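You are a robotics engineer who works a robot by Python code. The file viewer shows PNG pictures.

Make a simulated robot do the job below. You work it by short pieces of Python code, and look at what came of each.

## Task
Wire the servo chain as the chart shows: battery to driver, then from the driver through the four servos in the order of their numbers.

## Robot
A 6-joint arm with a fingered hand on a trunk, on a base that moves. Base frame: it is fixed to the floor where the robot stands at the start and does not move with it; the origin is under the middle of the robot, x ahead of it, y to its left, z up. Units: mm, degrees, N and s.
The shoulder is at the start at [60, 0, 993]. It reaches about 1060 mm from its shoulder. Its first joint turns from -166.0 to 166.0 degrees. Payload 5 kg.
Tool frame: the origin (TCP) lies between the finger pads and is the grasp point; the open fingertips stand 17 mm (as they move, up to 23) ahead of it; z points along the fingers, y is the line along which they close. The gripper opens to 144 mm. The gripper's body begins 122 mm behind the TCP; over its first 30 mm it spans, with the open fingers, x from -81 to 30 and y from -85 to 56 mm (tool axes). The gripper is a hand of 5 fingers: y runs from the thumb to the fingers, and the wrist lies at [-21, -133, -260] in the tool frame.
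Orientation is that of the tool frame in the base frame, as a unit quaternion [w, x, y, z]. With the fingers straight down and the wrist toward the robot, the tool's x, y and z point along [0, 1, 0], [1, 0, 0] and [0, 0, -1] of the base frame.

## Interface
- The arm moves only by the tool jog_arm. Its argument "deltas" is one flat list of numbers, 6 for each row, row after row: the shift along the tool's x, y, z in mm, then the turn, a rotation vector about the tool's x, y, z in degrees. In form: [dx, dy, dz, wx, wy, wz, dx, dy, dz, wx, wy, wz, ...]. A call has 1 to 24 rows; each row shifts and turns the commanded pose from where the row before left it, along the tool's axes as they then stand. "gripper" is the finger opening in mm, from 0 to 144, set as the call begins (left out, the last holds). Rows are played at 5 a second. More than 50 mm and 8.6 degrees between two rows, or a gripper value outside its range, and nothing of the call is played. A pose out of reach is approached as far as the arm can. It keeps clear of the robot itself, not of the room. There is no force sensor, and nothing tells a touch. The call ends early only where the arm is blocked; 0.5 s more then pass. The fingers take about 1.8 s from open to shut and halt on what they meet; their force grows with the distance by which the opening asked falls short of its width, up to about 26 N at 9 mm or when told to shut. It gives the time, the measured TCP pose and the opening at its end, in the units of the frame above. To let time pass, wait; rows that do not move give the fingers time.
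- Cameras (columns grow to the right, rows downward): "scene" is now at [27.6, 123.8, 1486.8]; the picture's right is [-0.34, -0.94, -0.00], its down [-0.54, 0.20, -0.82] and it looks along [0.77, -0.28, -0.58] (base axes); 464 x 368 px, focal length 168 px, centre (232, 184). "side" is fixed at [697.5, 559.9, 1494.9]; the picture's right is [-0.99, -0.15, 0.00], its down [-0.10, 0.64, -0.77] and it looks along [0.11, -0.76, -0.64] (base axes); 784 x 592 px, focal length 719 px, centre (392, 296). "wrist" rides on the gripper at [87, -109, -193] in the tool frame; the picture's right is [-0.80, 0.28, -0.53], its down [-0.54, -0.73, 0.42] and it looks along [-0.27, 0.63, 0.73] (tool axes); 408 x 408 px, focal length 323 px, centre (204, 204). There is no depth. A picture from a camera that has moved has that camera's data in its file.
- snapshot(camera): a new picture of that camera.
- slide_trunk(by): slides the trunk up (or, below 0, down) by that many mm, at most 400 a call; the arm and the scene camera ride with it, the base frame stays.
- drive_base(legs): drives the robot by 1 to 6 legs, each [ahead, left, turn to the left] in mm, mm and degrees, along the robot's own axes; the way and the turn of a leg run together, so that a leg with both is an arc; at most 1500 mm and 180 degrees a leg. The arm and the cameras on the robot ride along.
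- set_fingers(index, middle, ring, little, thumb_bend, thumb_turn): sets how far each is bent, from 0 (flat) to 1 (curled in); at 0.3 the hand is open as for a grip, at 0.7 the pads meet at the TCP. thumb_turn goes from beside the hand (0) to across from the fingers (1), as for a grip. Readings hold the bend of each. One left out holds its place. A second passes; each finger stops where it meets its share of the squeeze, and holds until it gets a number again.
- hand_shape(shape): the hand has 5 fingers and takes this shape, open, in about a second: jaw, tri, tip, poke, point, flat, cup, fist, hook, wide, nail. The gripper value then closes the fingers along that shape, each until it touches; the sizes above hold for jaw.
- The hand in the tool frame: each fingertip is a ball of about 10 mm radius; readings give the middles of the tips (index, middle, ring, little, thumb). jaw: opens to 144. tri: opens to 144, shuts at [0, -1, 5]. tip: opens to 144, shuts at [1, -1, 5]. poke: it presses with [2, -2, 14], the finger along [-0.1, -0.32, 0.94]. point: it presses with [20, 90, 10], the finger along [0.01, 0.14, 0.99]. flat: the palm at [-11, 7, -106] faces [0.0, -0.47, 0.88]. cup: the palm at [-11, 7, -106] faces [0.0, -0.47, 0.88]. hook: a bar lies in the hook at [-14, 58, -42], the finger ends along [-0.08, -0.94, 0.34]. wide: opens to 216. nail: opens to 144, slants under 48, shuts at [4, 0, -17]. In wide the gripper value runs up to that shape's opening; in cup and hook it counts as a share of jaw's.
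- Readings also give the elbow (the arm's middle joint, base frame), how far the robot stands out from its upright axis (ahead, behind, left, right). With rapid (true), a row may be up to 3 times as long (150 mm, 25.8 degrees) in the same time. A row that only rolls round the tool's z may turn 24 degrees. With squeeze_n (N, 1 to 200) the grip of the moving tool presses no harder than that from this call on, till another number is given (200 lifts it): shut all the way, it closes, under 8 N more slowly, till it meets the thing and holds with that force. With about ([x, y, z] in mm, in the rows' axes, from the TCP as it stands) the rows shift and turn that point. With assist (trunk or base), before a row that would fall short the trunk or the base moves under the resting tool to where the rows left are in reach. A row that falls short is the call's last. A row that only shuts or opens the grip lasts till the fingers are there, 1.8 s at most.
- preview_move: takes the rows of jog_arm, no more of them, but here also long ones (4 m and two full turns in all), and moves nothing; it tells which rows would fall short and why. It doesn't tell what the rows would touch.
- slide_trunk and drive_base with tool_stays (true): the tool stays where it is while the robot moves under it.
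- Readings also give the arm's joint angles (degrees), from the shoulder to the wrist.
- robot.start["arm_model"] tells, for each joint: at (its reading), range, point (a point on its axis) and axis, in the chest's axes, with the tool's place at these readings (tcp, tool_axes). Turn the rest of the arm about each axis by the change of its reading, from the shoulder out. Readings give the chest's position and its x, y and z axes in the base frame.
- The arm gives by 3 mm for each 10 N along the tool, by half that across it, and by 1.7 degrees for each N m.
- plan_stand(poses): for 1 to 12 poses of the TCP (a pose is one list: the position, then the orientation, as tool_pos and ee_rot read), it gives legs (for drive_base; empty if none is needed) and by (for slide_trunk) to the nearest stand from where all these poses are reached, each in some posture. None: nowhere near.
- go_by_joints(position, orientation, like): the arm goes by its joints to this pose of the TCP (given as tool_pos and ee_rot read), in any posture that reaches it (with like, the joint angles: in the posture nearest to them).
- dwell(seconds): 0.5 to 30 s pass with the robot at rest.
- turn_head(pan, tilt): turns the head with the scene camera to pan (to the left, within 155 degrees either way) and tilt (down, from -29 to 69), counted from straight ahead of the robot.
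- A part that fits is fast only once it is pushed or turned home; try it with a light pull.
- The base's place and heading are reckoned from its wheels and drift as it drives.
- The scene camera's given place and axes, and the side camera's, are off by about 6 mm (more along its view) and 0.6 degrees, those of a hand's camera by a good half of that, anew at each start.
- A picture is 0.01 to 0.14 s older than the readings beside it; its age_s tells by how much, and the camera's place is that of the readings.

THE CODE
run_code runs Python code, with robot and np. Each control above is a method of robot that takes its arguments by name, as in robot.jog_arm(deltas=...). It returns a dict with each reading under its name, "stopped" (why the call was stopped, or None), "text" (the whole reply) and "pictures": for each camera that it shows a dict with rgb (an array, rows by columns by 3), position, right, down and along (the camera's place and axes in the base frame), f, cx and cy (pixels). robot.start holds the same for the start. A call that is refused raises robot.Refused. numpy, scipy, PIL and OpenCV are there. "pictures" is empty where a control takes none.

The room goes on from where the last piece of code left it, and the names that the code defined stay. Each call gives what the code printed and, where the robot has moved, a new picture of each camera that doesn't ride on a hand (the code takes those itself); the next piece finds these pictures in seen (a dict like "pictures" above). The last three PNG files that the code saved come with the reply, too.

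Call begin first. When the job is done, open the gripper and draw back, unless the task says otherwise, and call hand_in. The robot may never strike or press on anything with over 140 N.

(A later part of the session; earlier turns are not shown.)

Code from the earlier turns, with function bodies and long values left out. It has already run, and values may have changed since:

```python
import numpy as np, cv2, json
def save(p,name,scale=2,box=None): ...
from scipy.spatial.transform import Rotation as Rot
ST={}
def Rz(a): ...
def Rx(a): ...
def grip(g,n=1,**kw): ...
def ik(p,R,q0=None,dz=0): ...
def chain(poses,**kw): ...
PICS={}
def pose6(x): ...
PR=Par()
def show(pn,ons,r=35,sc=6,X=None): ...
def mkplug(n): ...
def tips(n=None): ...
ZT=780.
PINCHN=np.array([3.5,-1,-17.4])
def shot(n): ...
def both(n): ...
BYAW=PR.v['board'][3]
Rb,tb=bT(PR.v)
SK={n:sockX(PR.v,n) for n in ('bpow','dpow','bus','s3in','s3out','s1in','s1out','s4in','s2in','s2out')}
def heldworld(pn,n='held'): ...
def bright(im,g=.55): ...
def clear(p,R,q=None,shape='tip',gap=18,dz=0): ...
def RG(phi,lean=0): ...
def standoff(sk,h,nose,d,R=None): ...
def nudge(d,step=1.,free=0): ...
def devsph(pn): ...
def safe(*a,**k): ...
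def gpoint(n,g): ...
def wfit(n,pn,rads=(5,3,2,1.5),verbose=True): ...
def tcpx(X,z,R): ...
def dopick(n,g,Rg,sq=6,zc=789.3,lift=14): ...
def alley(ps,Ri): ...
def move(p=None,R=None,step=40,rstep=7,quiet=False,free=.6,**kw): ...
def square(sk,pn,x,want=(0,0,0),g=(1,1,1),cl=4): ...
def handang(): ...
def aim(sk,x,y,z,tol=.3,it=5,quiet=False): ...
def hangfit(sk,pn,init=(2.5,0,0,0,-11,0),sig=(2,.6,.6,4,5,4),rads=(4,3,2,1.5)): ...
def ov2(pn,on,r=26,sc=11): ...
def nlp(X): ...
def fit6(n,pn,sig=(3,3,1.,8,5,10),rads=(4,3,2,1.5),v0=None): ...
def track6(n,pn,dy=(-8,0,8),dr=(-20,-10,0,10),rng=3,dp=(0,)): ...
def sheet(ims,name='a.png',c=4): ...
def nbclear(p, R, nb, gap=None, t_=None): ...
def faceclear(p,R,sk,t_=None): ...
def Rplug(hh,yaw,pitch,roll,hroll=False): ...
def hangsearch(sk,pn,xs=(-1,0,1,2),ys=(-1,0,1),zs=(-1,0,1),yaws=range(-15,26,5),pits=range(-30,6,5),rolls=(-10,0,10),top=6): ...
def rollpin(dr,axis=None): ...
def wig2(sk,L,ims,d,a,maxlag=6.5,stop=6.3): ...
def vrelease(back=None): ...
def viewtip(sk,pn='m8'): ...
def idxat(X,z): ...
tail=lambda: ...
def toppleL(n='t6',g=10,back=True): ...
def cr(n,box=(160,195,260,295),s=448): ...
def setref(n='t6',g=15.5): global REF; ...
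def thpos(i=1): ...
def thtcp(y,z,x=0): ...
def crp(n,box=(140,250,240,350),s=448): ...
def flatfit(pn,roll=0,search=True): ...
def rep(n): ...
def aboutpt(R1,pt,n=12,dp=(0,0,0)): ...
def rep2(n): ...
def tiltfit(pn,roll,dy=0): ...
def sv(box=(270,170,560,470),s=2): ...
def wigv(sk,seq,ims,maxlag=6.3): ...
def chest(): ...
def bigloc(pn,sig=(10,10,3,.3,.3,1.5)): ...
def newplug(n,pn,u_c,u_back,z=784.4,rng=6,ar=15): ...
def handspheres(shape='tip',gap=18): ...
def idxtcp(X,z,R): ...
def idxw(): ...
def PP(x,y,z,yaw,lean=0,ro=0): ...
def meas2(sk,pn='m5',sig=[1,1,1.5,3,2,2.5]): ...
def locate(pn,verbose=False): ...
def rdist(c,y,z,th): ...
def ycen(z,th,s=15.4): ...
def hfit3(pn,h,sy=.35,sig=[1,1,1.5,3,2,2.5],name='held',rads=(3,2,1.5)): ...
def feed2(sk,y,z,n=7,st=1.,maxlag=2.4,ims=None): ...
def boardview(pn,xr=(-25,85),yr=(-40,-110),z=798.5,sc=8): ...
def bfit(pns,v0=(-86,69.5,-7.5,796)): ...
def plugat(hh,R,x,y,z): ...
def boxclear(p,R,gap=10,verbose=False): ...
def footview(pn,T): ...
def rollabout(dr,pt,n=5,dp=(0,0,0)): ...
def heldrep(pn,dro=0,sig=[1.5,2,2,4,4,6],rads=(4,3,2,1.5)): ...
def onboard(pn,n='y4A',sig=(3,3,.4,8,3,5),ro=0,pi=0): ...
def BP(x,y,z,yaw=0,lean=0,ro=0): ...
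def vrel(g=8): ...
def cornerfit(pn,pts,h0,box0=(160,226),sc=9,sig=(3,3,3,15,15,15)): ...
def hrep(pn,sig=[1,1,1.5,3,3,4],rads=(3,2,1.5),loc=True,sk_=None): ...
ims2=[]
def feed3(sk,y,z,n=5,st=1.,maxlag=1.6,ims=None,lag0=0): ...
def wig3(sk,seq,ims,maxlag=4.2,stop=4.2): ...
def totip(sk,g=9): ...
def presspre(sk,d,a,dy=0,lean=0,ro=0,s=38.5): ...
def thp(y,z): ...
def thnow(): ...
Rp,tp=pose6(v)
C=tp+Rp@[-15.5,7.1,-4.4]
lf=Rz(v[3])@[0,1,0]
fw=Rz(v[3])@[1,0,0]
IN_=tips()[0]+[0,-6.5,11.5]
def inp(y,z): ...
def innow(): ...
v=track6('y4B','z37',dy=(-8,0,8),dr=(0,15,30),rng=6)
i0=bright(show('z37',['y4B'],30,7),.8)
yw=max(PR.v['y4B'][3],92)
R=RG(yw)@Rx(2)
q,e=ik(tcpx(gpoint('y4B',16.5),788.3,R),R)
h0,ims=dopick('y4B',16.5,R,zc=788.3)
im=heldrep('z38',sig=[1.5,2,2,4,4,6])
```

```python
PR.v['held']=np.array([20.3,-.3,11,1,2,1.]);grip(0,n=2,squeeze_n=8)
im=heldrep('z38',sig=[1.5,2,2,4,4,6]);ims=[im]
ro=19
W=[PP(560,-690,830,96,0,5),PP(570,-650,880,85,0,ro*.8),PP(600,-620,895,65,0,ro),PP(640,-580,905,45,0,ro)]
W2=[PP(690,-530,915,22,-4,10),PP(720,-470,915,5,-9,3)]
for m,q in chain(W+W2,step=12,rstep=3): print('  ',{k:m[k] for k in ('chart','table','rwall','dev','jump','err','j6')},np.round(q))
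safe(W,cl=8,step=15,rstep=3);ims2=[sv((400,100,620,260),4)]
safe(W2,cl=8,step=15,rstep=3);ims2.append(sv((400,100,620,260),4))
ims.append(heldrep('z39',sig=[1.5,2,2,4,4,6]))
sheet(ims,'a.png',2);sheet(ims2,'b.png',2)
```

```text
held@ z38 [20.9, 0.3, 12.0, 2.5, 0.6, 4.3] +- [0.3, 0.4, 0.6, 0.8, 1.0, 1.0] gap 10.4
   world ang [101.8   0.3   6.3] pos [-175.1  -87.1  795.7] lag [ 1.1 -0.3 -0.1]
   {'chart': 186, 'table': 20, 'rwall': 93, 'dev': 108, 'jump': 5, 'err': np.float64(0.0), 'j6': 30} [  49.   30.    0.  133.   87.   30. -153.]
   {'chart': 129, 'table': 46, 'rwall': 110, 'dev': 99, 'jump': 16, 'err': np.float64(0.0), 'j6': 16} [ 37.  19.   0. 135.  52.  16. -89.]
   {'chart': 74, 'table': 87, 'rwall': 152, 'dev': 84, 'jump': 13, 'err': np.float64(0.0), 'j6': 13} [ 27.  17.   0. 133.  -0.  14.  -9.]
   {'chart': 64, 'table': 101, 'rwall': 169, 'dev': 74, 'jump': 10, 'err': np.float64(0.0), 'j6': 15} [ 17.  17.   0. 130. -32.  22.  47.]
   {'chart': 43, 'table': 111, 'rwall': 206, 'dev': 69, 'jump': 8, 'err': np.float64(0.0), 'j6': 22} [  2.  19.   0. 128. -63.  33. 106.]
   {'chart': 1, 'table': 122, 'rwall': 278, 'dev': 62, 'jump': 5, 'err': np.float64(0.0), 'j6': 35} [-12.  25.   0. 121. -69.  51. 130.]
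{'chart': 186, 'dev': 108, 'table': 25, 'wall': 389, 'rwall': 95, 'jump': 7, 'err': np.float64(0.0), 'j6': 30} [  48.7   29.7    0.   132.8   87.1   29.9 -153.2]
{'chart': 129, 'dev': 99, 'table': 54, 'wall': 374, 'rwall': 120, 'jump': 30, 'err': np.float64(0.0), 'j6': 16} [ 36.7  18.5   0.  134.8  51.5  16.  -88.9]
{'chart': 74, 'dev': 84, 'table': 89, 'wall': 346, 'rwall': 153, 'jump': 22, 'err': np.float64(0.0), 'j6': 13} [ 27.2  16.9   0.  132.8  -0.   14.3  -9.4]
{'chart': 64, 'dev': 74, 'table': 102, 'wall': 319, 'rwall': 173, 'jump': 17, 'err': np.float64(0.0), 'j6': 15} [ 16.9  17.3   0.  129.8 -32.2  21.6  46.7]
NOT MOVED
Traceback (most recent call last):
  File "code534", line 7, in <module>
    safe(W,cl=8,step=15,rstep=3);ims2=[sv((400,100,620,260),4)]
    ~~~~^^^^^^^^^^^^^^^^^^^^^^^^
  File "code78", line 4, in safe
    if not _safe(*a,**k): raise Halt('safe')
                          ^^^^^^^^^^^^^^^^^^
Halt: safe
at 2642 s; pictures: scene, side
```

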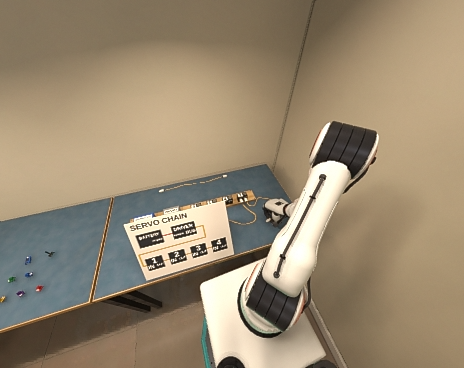

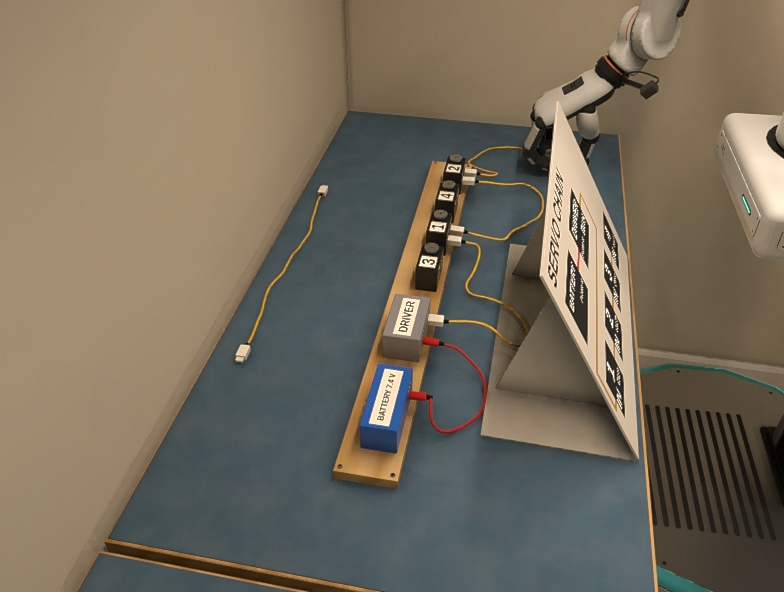

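```python
W=[PP(560,-690,830,96,0,5),PP(565,-670,860,90,0,12),PP(570,-650,890,85,0,17),PP(580,-630,910,75,0,20),PP(595,-615,930,65,0,20),PP(620,-590,970,45,0,20),PP(650,-560,1010,25,0,14)]
for m,q in chain(W): print('  ',{k:m[k] for k in ('chart','table','rwall','dev','jump','err','j6')},np.round(q))
safe(W[:5],cl=8,step=15,rstep=3);ims2=[sv((400,60,620,260),4)]
safe(W[5:],cl=8,step=15,rstep=3);ims2.append(sv((400,60,620,260),4))
ims=[heldrep('z39',sig=[1.5,2,2,4,4,6])]
sheet(ims2,'b.png',2);save(PICS['z39']['rgb'],'c.png',2)
```

```text
{'chart': 186, 'table': 25, 'rwall': 95, 'dev': 108, 'jump': 7, 'err': np.float64(0.0), 'j6': 30} [  49.   30.    0.  133.   87.   30. -153.]
   {'chart': 154, 'table': 52, 'rwall': 116, 'dev': 101, 'jump': 20, 'err': np.float64(0.0), 'j6': 20} [  42.   23.    0.  134.   71.   20. -120.]
   {'chart': 129, 'table': 81, 'rwall': 141, 'dev': 100, 'jump': 23, 'err': np.float64(0.0), 'j6': 18} [ 36.  17.   0. 134.  37.  18. -75.]
   {'chart': 104, 'table': 104, 'rwall': 155, 'dev': 103, 'jump': 20, 'err': np.float64(0.0), 'j6': 18} [ 31.  14.   0. 133.  11.  19. -36.]
   {'chart': 98, 'table': 124, 'rwall': 164, 'dev': 107, 'jump': 14, 'err': np.float64(0.0), 'j6': 20} [ 27.  11.   0. 133.  -4.  22.  -9.]
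   {'chart': 99, 'table': 144, 'rwall': 173, 'dev': 118, 'jump': 12, 'err': np.float64(0.0), 'j6': 24} [ 20.   7.   0. 131. -24.  32.  30.]
   {'chart': 62, 'table': 184, 'rwall': 197, 'dev': 144, 'jump': 11, 'err': np.float64(0.0), 'j6': 34} [  9.   4.   0. 128. -43.  45.  68.]
at [ 588.9 -616.8  913.4] err [-0.1 -0.7  0.1] [-0.1  0.2 -0.1] gap 10.4 J [26.8, 11.4, 0.0, 132.8, -4.0, 21.9, -8.9]
at [ 645.8 -559.3  992.9] err [ 0.3 -0.8  0. ] [-0.1  0.3  0.1] gap 10.5 J [8.5, 4.1, 0.0, 128.3, -43.3, 45.1, 67.7]
  held@ z39 [21.4, -0.5, 11.5, -0.3, -1.1, 2.7] +- [0.3, 0.4, 0.6, 1.0, 1.2, 1.3] gap 10.5
   world ang [27.9 -0.8 16.7] pos [ -71.9   45.  1004.1] lag [ 0.2 -0.3  0. ]
at 2653 s; pictures: scene, side, b.png, c.png
```

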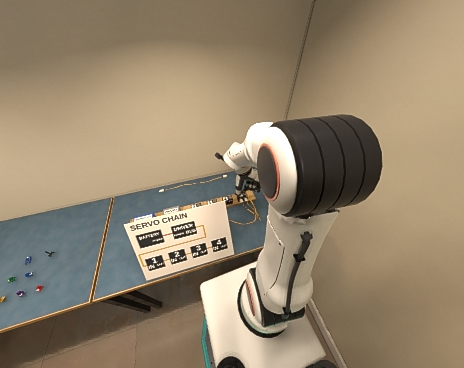

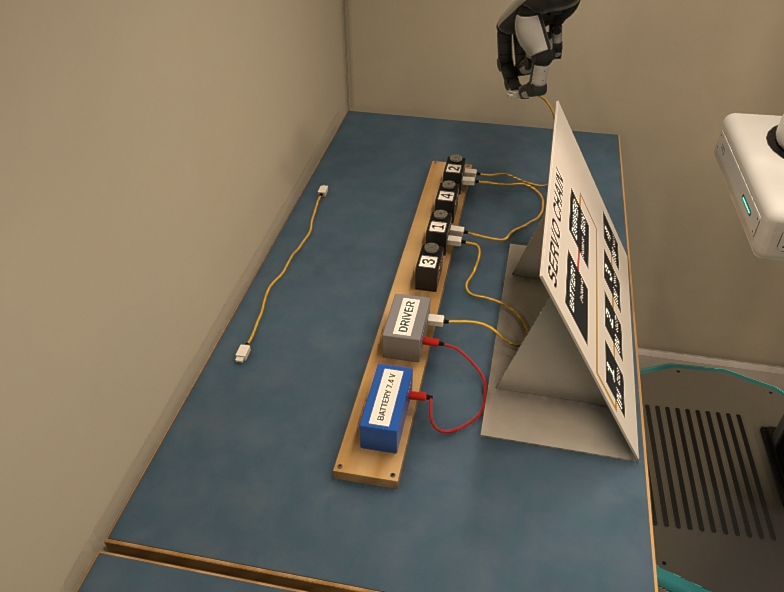

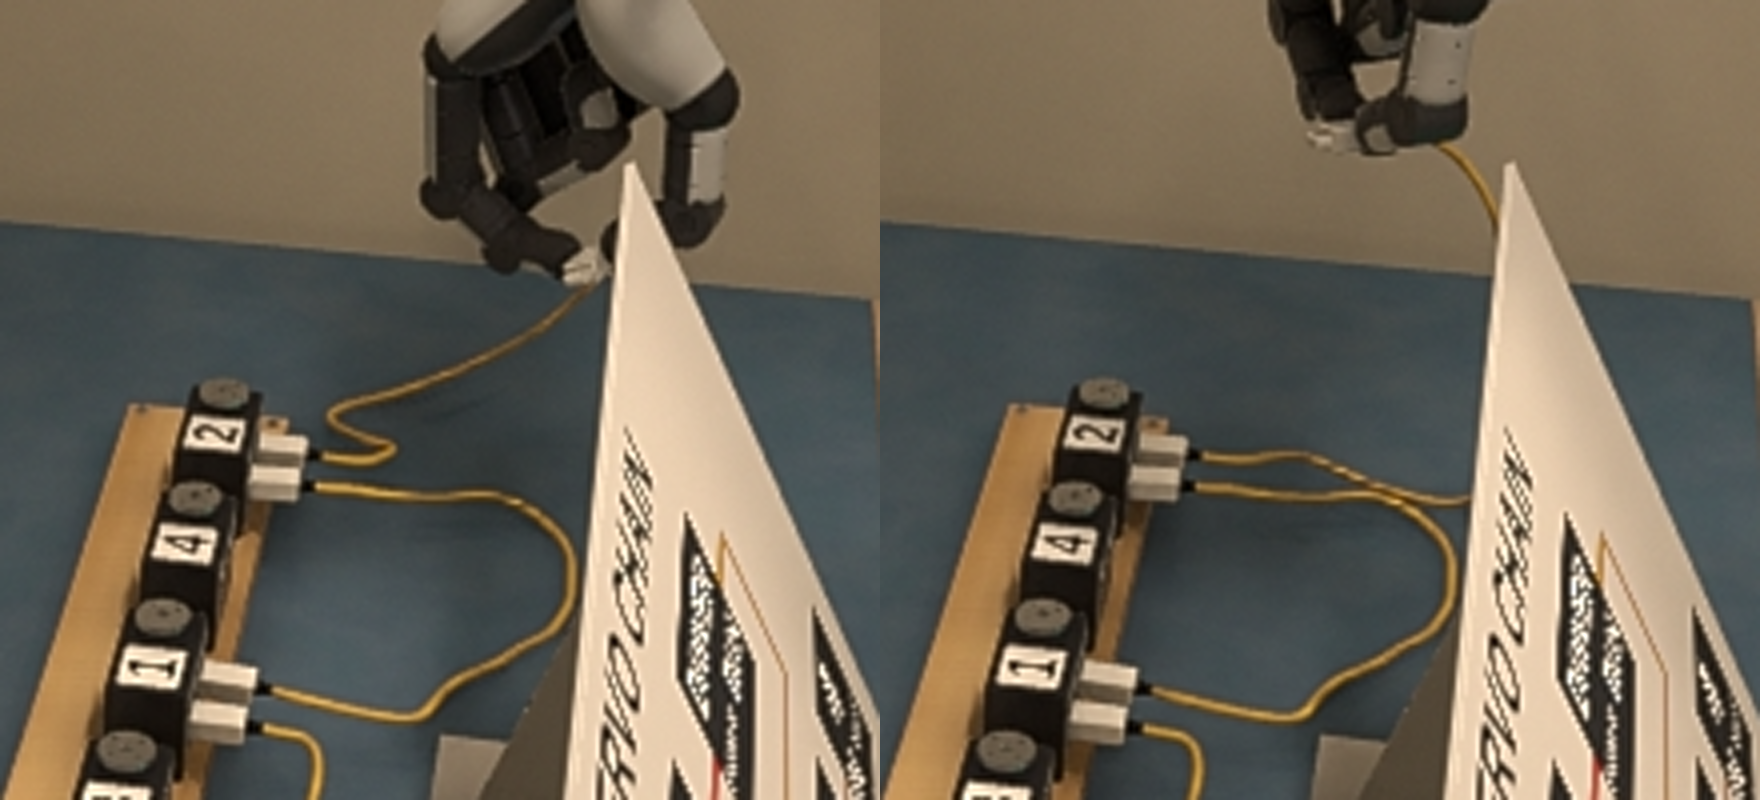

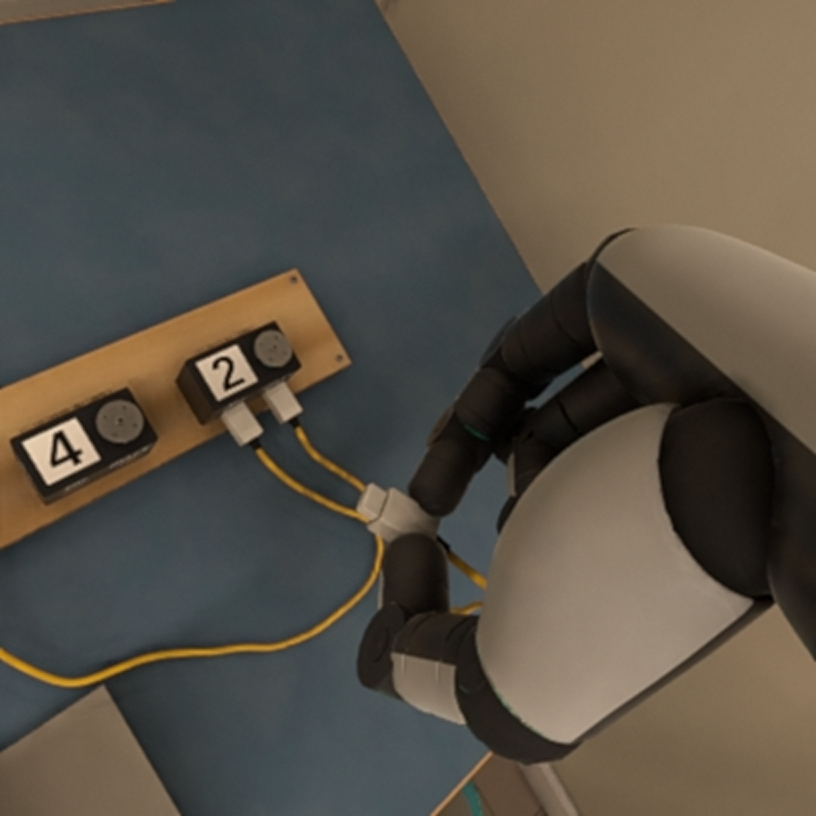

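```python
sk='s3in';hh=PR.v['held'].copy()
Ri=Rplug(hh,0,1,0,hroll=True);ps=standoff(sk,hh,7,11,Ri);A=alley(ps,Ri)
W=[PP(715,-530,990,8,-4,6),PP(745,-460,960,BYAW,-10,2),PP(745,-380,925,BYAW,-12,0)]+A
for m,q in chain(W): print('  ',{k:m[k] for k in ('chart','table','rwall','dev','jump','err','j6')},np.round(q))
safe(W[:3],cl=6,step=15,rstep=3);ims2=[sv((400,100,620,300),4)]
safe(W[3:4],cl=4,step=10,rstep=3);ims2.append(sv((400,100,620,300),4))
ims=[heldrep('z40',sig=[1.5,2,2,4,4,6])]
sheet(ims2,'b.png',2);save(PICS['z40']['rgb'],'c.png',2)
```

```text
{'chart': 56, 'table': 198, 'rwall': 242, 'dev': 134, 'jump': 10, 'err': np.float64(0.0), 'j6': 47} [ -2.  15.   0. 120. -58.  54. 102.]
   {'chart': 34, 'table': 169, 'rwall': 306, 'dev': 104, 'jump': 7, 'err': np.float64(0.0), 'j6': 56} [-14.  25.   0. 113. -64.  64. 125.]
   {'chart': 16, 'table': 135, 'rwall': 382, 'dev': 70, 'jump': 3, 'err': np.float64(0.0), 'j6': 65} [-24.  32.   0. 109. -65.  68. 134.]
   {'chart': 25, 'table': 117, 'rwall': 459, 'dev': 55, 'jump': 8, 'err': np.float64(0.0), 'j6': 74} [-27.  49.   0.  80. -59. 101.  95.]
   {'chart': 44, 'table': 68, 'rwall': 513, 'dev': 26, 'jump': 5, 'err': np.float64(0.0), 'j6': 88} [-29.  50.   0.  88. -56.  88. 110.]
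   {'chart': 17, 'table': 33, 'rwall': 524, 'dev': 22, 'jump': 6, 'err': np.float64(0.0), 'j6': 79} [-31.  51.   0.  92. -57.  79. 122.]
at [ 745.7 -379.4  908.6] err [0.6 1.6 1.3] [ 0.   0.1 -0. ] gap 10.2 J [-23.7, 32.2, 0.0, 108.8, -64.8, 68.0, 134.3]
at [ 724.4 -301.2  891.9] err [ 0.2 -0.5  0.3] [-0.2 -0.1 -0.2] gap 10.1 J [-27.3, 49.3, 0.0, 80.7, -58.7, 101.2, 95.6]
  held@ z40 [21.0, -0.4, 11.3, -0.6, 0.8, 7.8] +- [0.3, 0.5, 0.7, 1.2, 1.6, 1.6] gap 10.1
   world ang [-1.1 14.8  4.8] pos [ -4.6 300.6 899. ] lag [ 0.1 -0.2  0.1]
at 2660 s; pictures: scene, side, b.png, c.png
```

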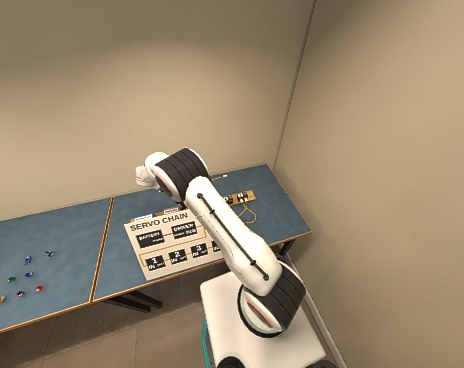

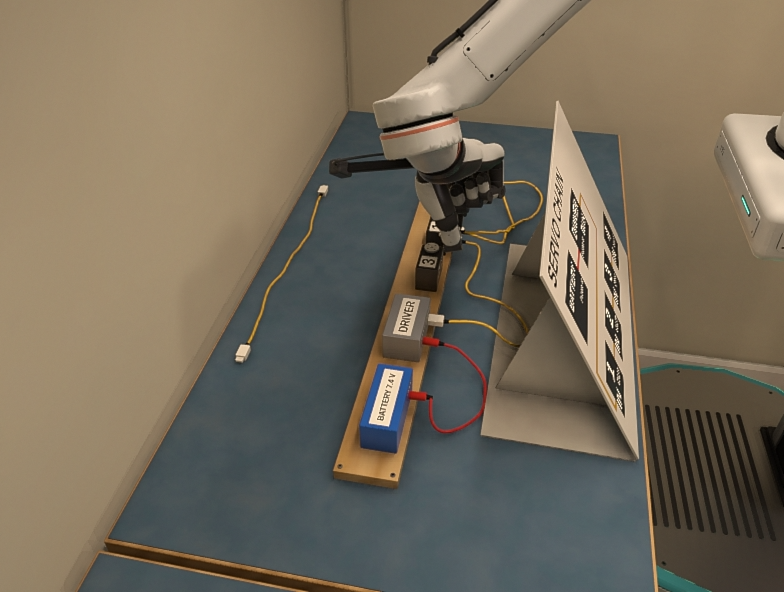

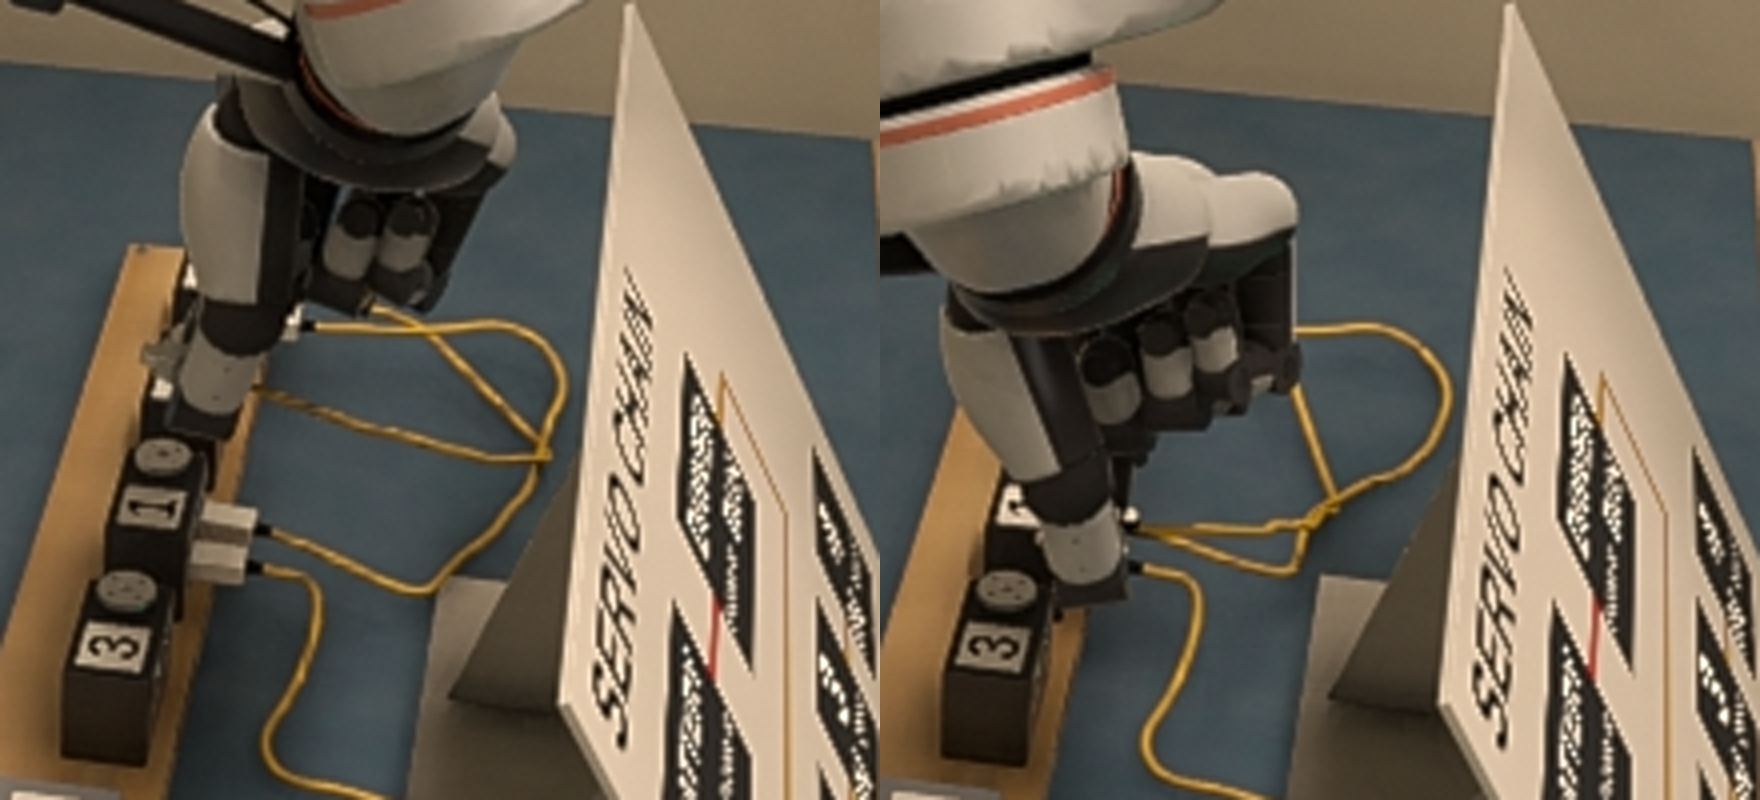

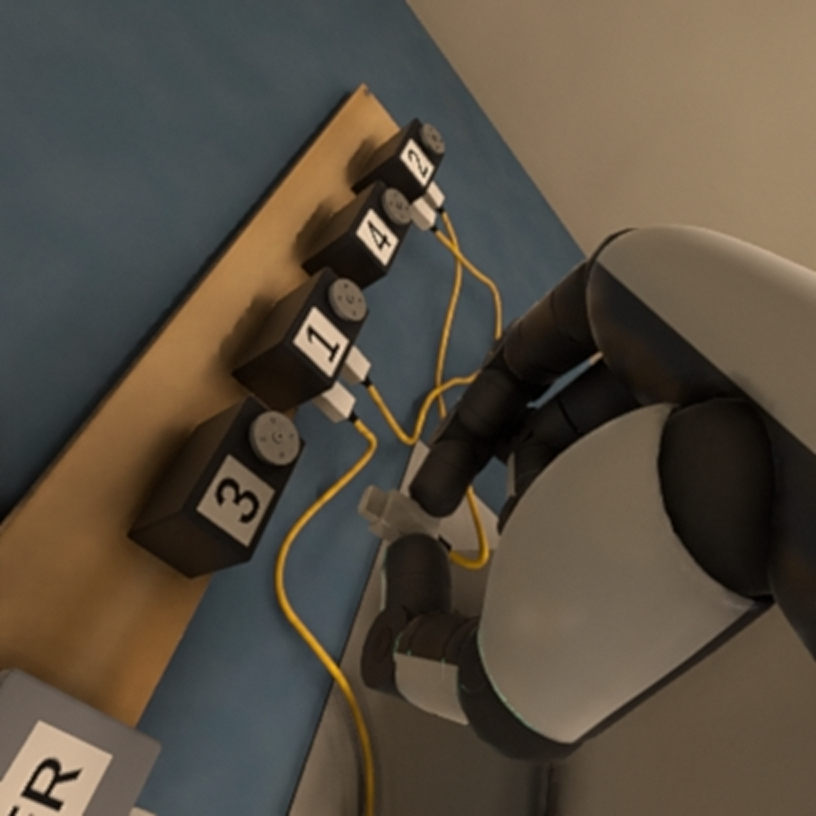

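```python
save(bright(PICS['z40']['rgb'],.8),'a.png',8,box=(160,80,270,300))
save(sv((440,165,560,265),10),'b.png',1)
```

```text
at 2660 s; pictures: a.png, b.png
```

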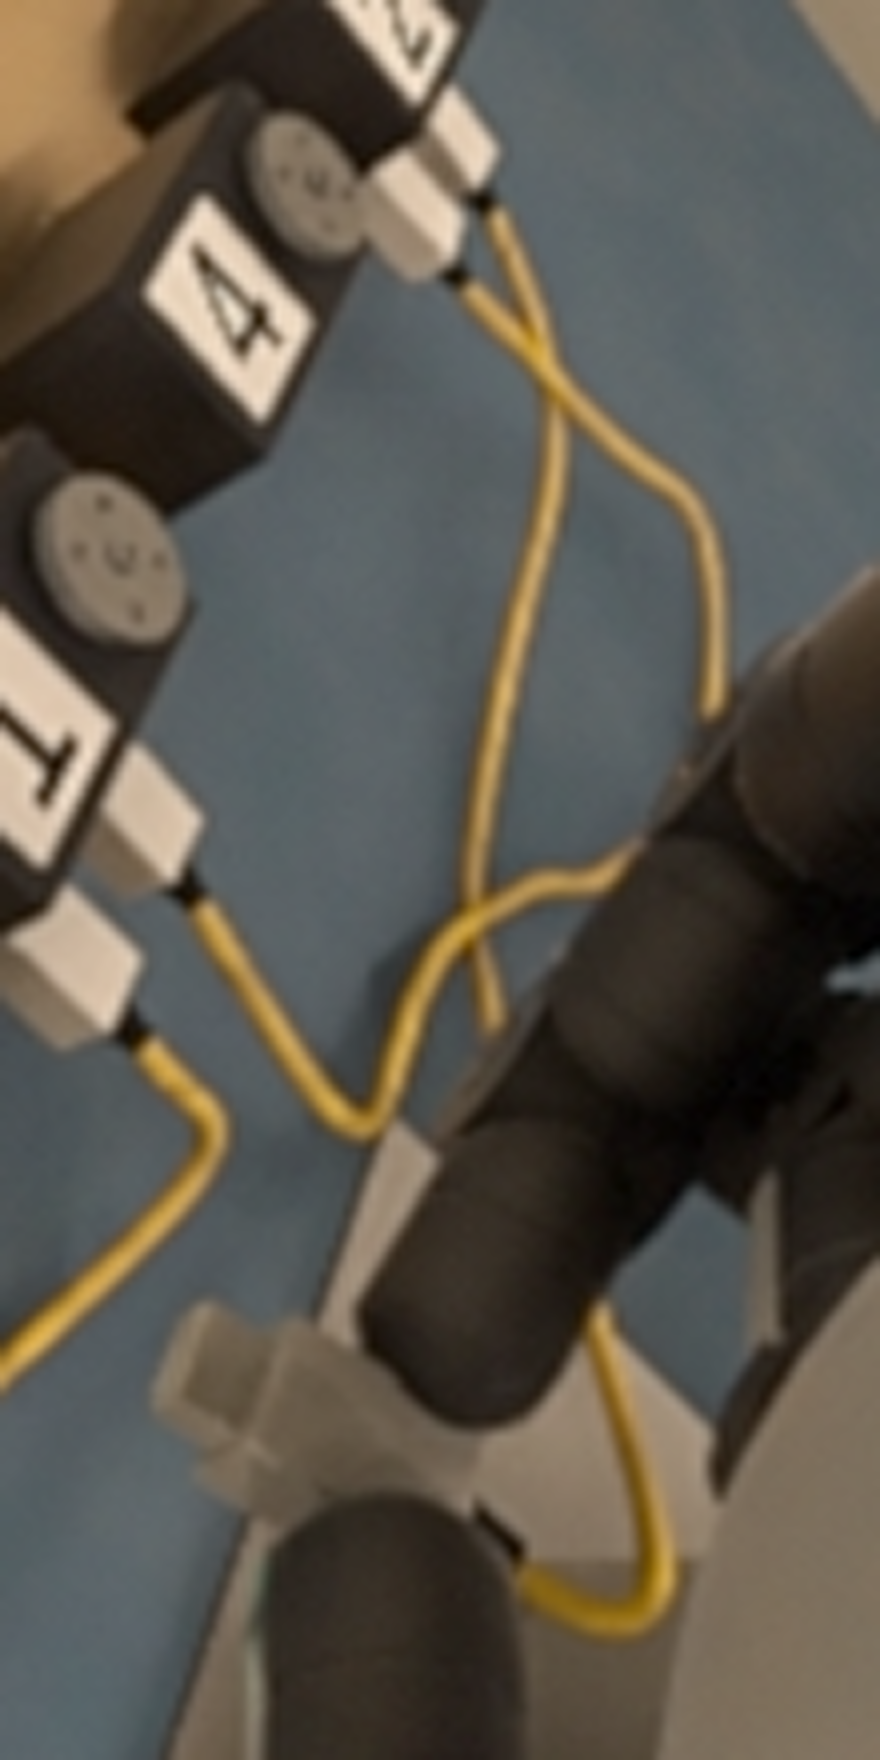

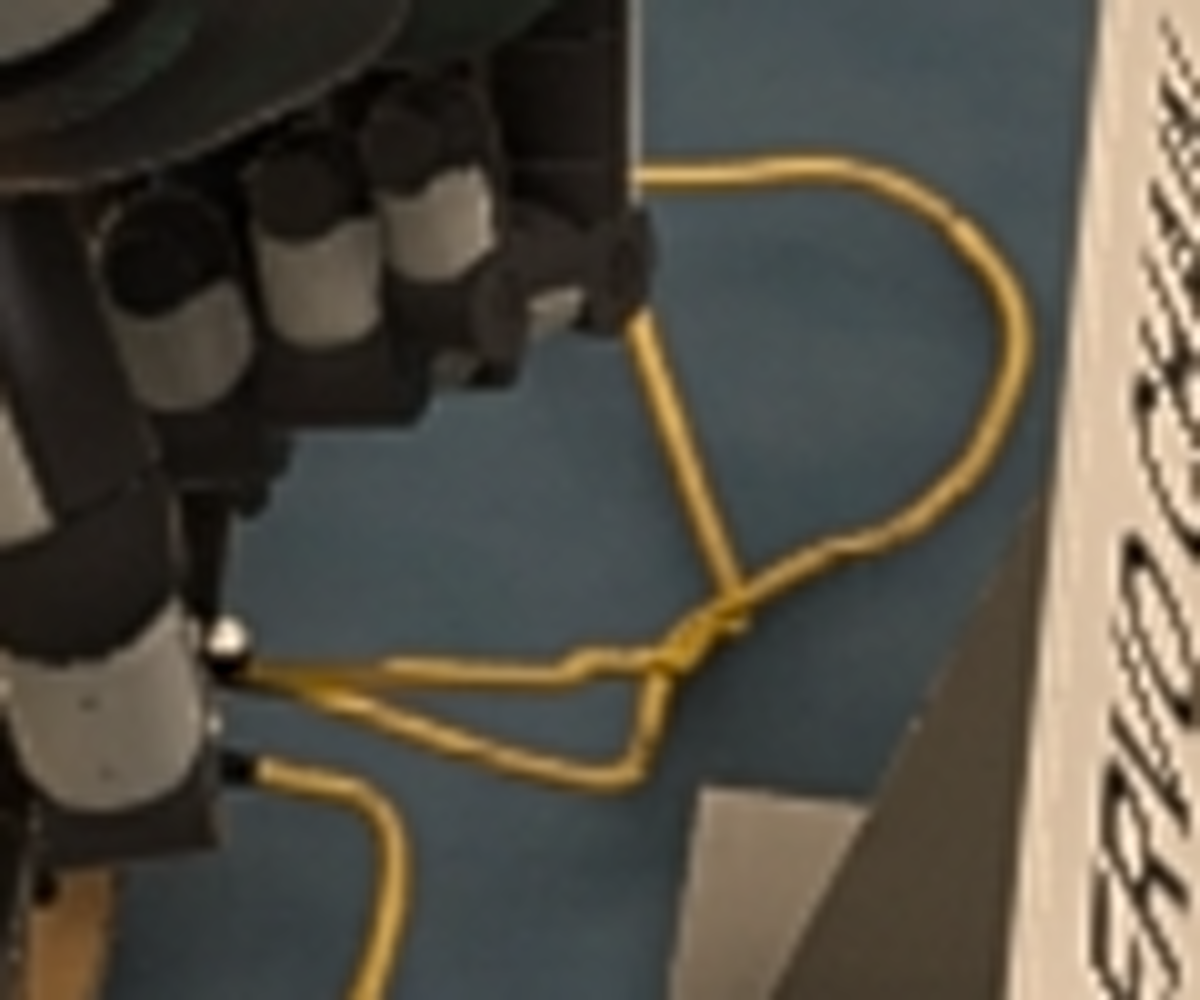

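```python
hh=PR.v['held'].copy();hh[5]=4
Ri=Rplug(hh,0,1,0,hroll=True);ps=standoff(sk,hh,7,10,Ri);A=alley(ps,Ri)
safe(A[1:],cl=4,step=8,rstep=2.5)
im=meas2(sk,'z41');im1=hfit3('z41',PR.v['held'].copy())
R_,t_=heldworld('z41');print(np.round(Rot.from_matrix(Rb.T@R_).as_euler('ZYX',degrees=True),1),np.round(Rb.T@(t_+7*R_[:,0]-SK[sk]),1),handang())
save(im1,'a.png',1);save(PICS['z41']['rgb'],'b.png',2)
```

```text
at [ 715.  -300.7  803.7] err [ 1.   0.7 -2.3] [-0.1  0.3  0.1] gap 10.1 J [-31.4, 51.5, 0.0, 92.6, -58.6, 78.9, 125.2]
  held@ z41 [21.0, -0.6, 10.8, -0.8, 1.3, 7.1] +- [0.3, 0.4, 0.6, 1.0, 1.2, 1.4] gap 10.1
plug angles vs board [-0.3  1.7  3.1] tip [-11.1   1.9  -3. ] dp [-0.2  0.5 -0.3  0.   0.  -0. ]
  held@ z41 [21.0, -0.6, 10.9, -1.4, 1.8, 6.8] +- [0.3, 0.4, 0.6, 1.0, 1.2, 1.5] gap 10.1
[-0.9  2.2  2.8] [-11.1   1.8  -2.9] [ 0.8  0.5 -4.1]
at 2664 s; pictures: scene, side, a.png, b.png
```

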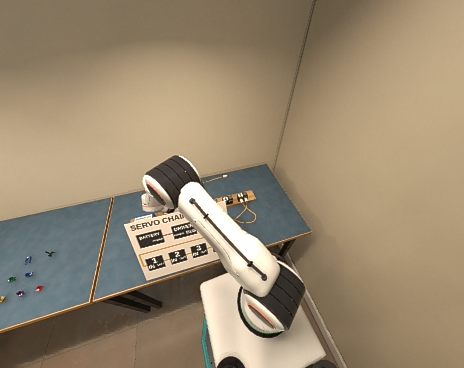

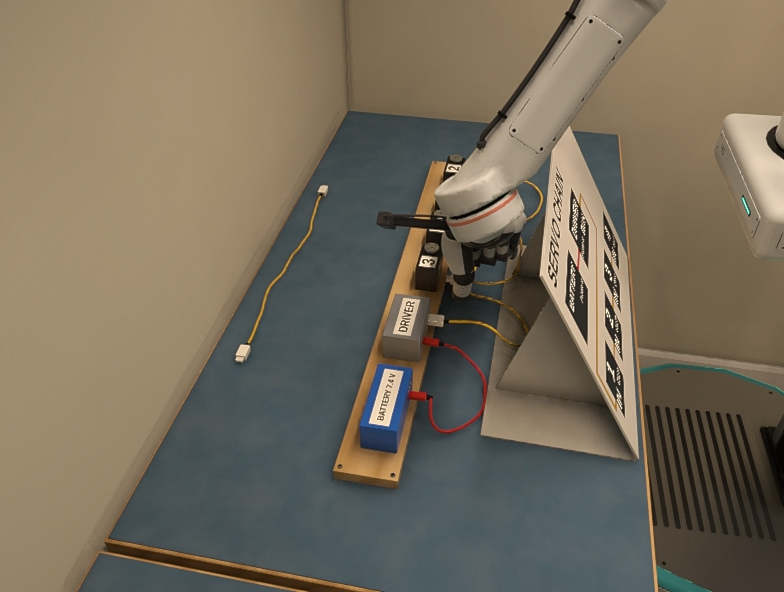

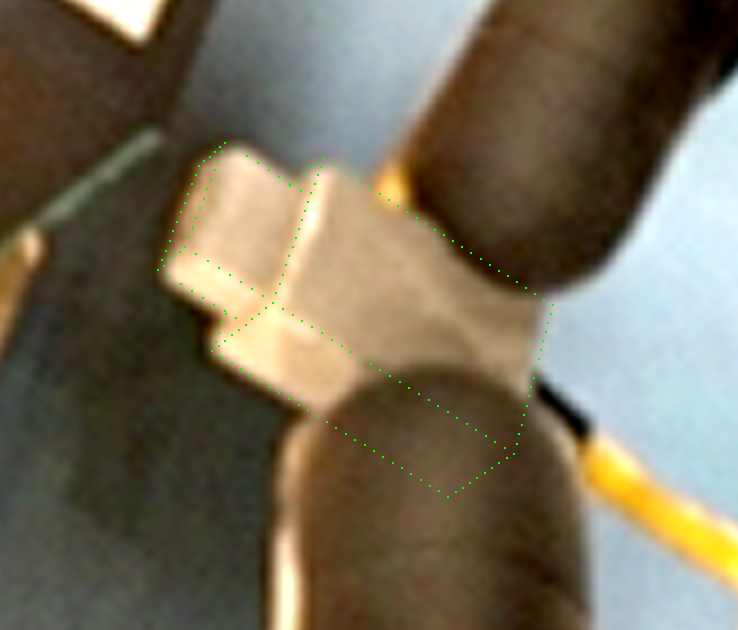

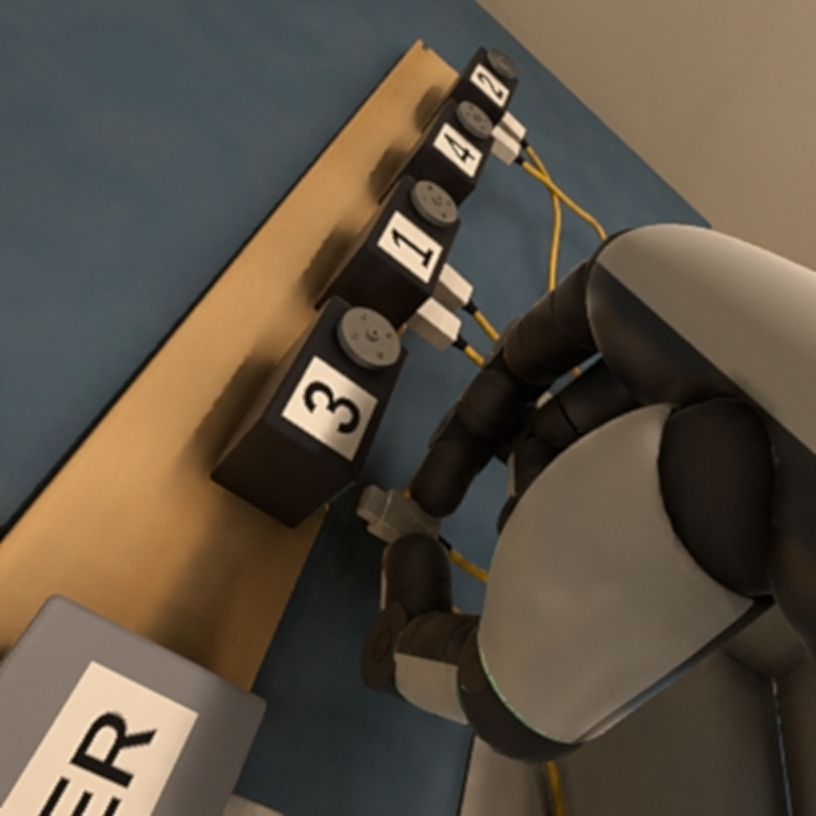

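```python
print(clear(ST['p'],ST['R'],np.array(ST['r']['joint angles']),'nail',10))
square(sk,'z41',-9,want=(0,1.2,2.3));print(clear(ST['p'],ST['R'],np.array(ST['r']['joint angles']),'nail',10))
aim(sk,-7,0,.2)
im=meas2(sk,'z42');im1=hfit3('z42',PR.v['held'].copy())
aim(sk,-3.5,0,.2);aim(sk,-1.8,0,.2)
ims=[];feed2(sk,0,.2,ims=ims)
sheet(ims,'a.png',4)
```

```text
{'chart': 9, 'dev': 20, 'table': 29, 'wall': 214, 'rwall': 525}
  square {'chart': 16, 'dev': 18, 'table': 32, 'wall': 218, 'rwall': 523}
{'chart': 6, 'dev': 19, 'table': 31, 'wall': 219, 'rwall': 523}
aim [-7.5  0.5 -0.3] tries 5 lag [0.5 0.3 0.4]
  held@ z42 [21.2, -0.5, 10.9, -0.1, 0.9, 6.7] +- [0.3, 0.4, 0.6, 1.0, 1.1, 1.4] gap 10.2
plug angles vs board [1.3 0.1 2.1] tip [-7.3  0.8 -0.1] dp [-1.2  1.3 -1.1 -0.   0.  -0. ]
  held@ z42 [21.4, -0.2, 11.4, 0.0, 0.5, 6.6] +- [0.3, 0.4, 0.6, 0.9, 1.0, 1.5] gap 10.2
aim [-3.7 -0.1  0.5] tries 4 lag [-1.2 -1.1  0.1]
aim [-1.5 -0.2  0.4] tries 3 lag [-0.4  0.   0.5]
k578 pinch [-25.3   1.8   6.2] tip [-0.4  0.7  0.6] lag [0.1 1.3 1.1] gap 9.8
k579 pinch [-24.7   1.2   6.3] tip [0.2 0.2 0.7] lag [-0.8  1.4  0.6] gap 9.8
k580 pinch [-23.6   0.8   5.6] tip [ 1.4 -0.2  0. ] lag [-1.5  1.6  1.4] gap 9.8
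k581 pinch [-23.4   0.8   5.8] tip [ 1.6 -0.2  0.2] lag [-2.3  1.6  1.4] gap 9.8
k582 pinch [-22.5   0.6   5.9] tip [ 2.5 -0.4  0.4] lag [-1.2 -1.7  1.5] gap 9.8
k583 pinch [-22.2   0.6   6. ] tip [ 2.8 -0.4  0.5] lag [-2.6 -0.4  1.2] gap 9.8
at 2675 s; pictures: scene, side, a.png
```

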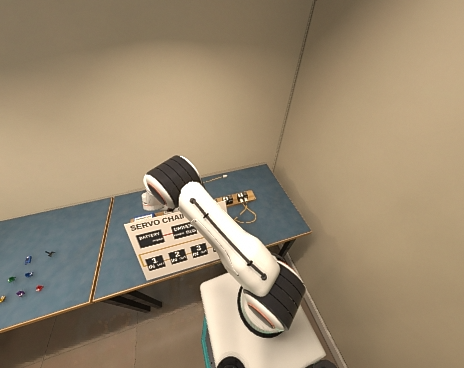

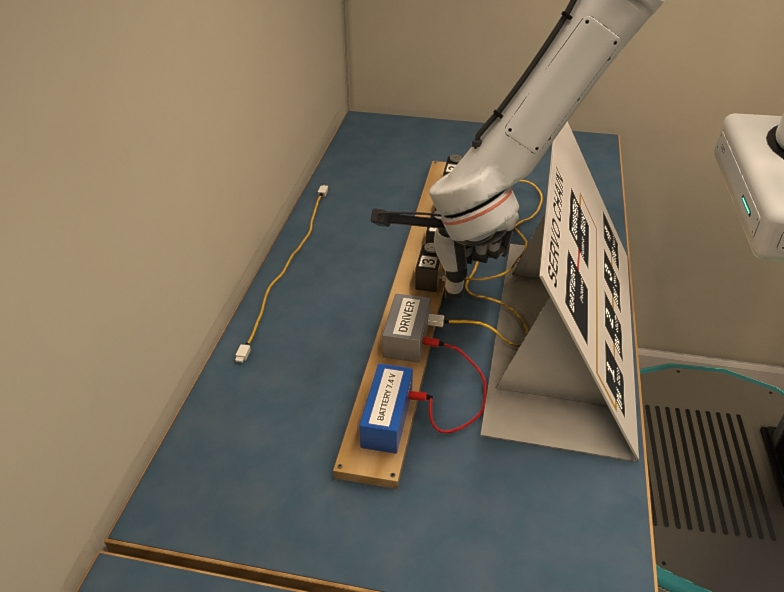

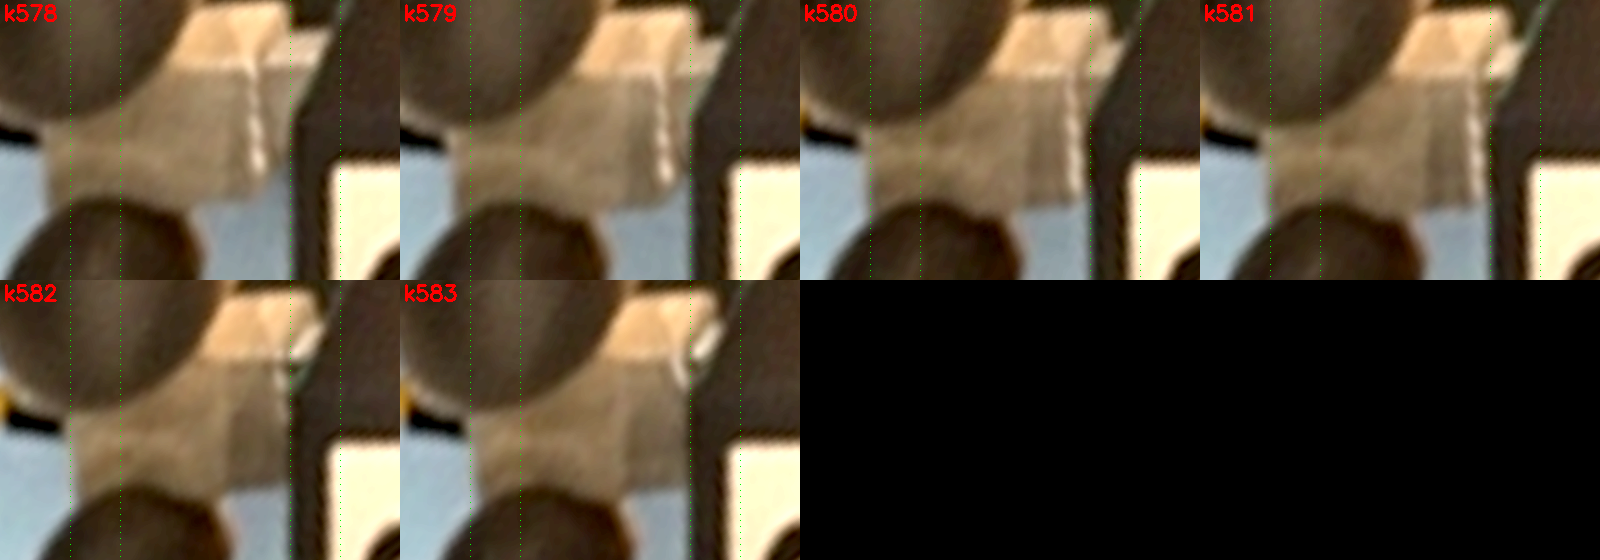

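```python
grip(0,n=2,squeeze_n=13)
ims=[];wigv(sk,[[.8,.5,0],[1,.4,-.3],[1,0,0],[1,0,0],[1,0,-.4],[1,0,0],[1,0,0]],ims,maxlag=5.2)
sheet(ims,'a.png',4)
```

```text
k584 [0.8, 0.5, 0] pinch [-21.8   0.5   5.9] lag [-3.2 -1.2  1. ] gap 9.7
k585 [1, 0.4, -0.3] pinch [-21.2   1.1   5.8] lag [-3.6  0.4  0.7] gap 9.7
k586 [1, 0, 0] pinch [-20.9   0.9   5.7] lag [-4.1 -0.   0.6] gap 9.7
k587 [1, 0, 0] pinch [-20.1   0.7   5.8] lag [-4.6 -1.1  1.4] gap 9.6
k588 [1, 0, -0.4] pinch [-18.5   0.5   5.5] lag [-4.1 -1.6  0.8] gap 9.6
k589 [1, 0, 0] pinch [-17.7   1.2   5.5] lag [-3.4  0.1  1.9] gap 9.7
k590 [1, 0, 0] pinch [-15.9   1.6   6.1] lag [-3.3  0.7  1.5] gap 9.7
at 2679 s; pictures: scene, side, a.png
```

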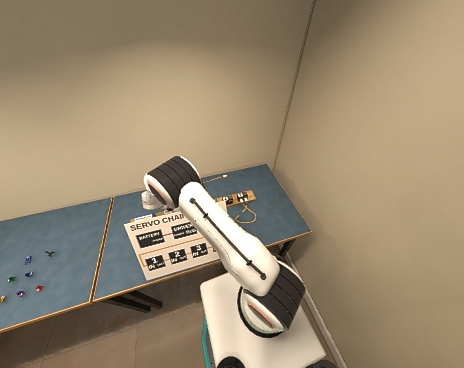

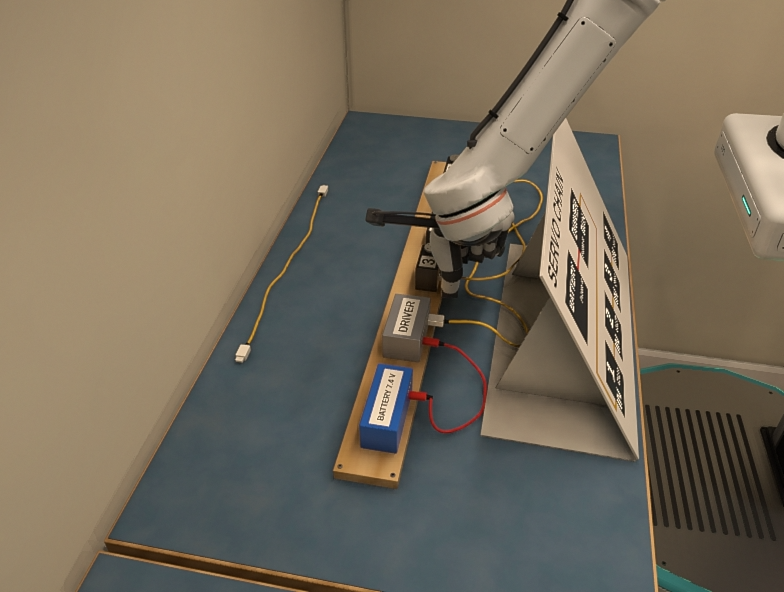

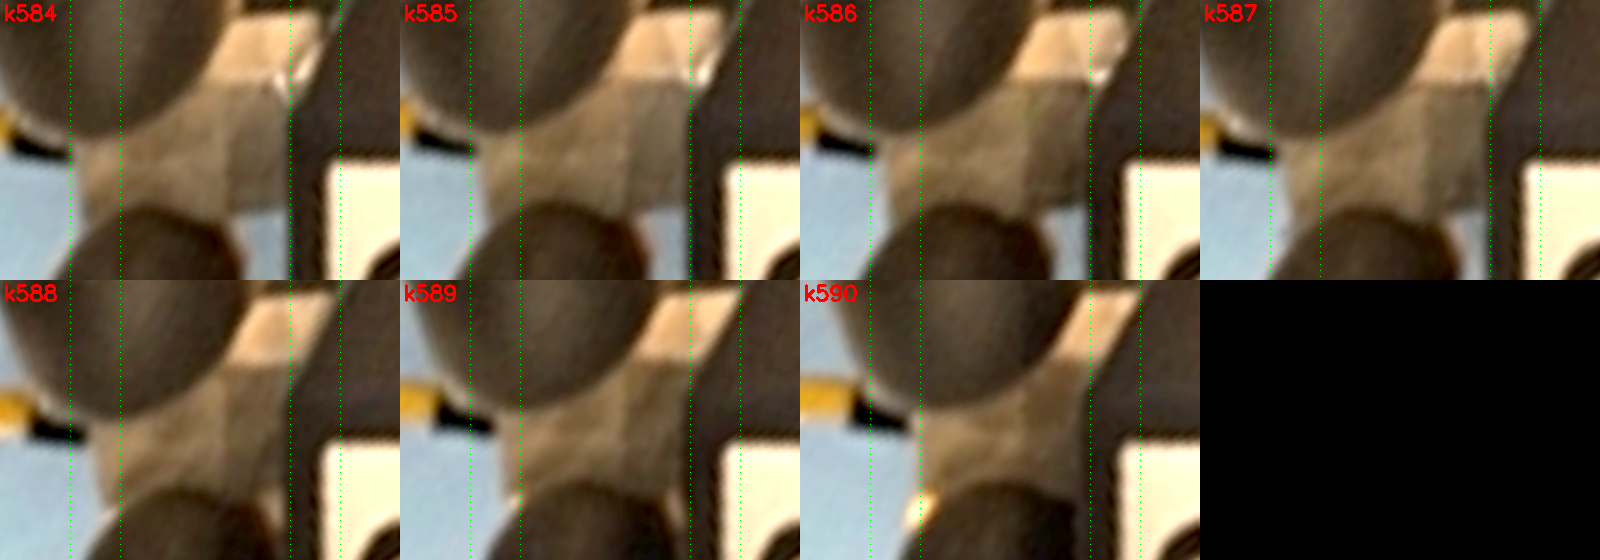

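```python
ims=[];wigv(sk,[[.8,0,0],[-1.5,0,0],[-1.7,0,0]],ims,maxlag=9)
grip(17,n=2);nudge([0,0,8],3);nudge([-3,0,12],5)
R=RG(BYAW,-4);safe([(SK[sk]+Rb@[-40,0,42]-R@PINCHN,R)],cl=3,step=8,rstep=2)
both('z43');locate('z43');devsph('z43')
d,a=hangfit(sk,'z43',(6.8,0,0,0,0,0));save(ov2('z43',['seat'],30,10),'a.png',1);save(PICS['z43']['rgb'],'b.png',2)
```

```text
k591 [0.8, 0, 0] pinch [-15.3   1.4   5.8] lag [-3.4 -0.   1. ] gap 9.8
k592 [-1.5, 0, 0] pinch [-15.5   1.7   5.7] lag [-2.2  0.4  1. ] gap 9.8
k593 [-1.7, 0, 0] pinch [-16.    1.8   5.8] lag [ 0.7 -0.1  1.5] gap 10.0
at [ 709.  -301.3  842.4] err [-0.8  0.1  0.8] [-0.2 -0.5 -0.1] gap 16.0 J [-31.4, 42.9, 0.0, 100.9, -57.5, 73.2, 131.1]
  s3in z43 tip [7.2, -0.1, 0.1] ang [0.5, -0.9, 3.3] +- [0.2, 0.3, 0.5, 1.4, 2.9, 1.2]
at 2686 s; pictures: scene, side, a.png, b.png
```

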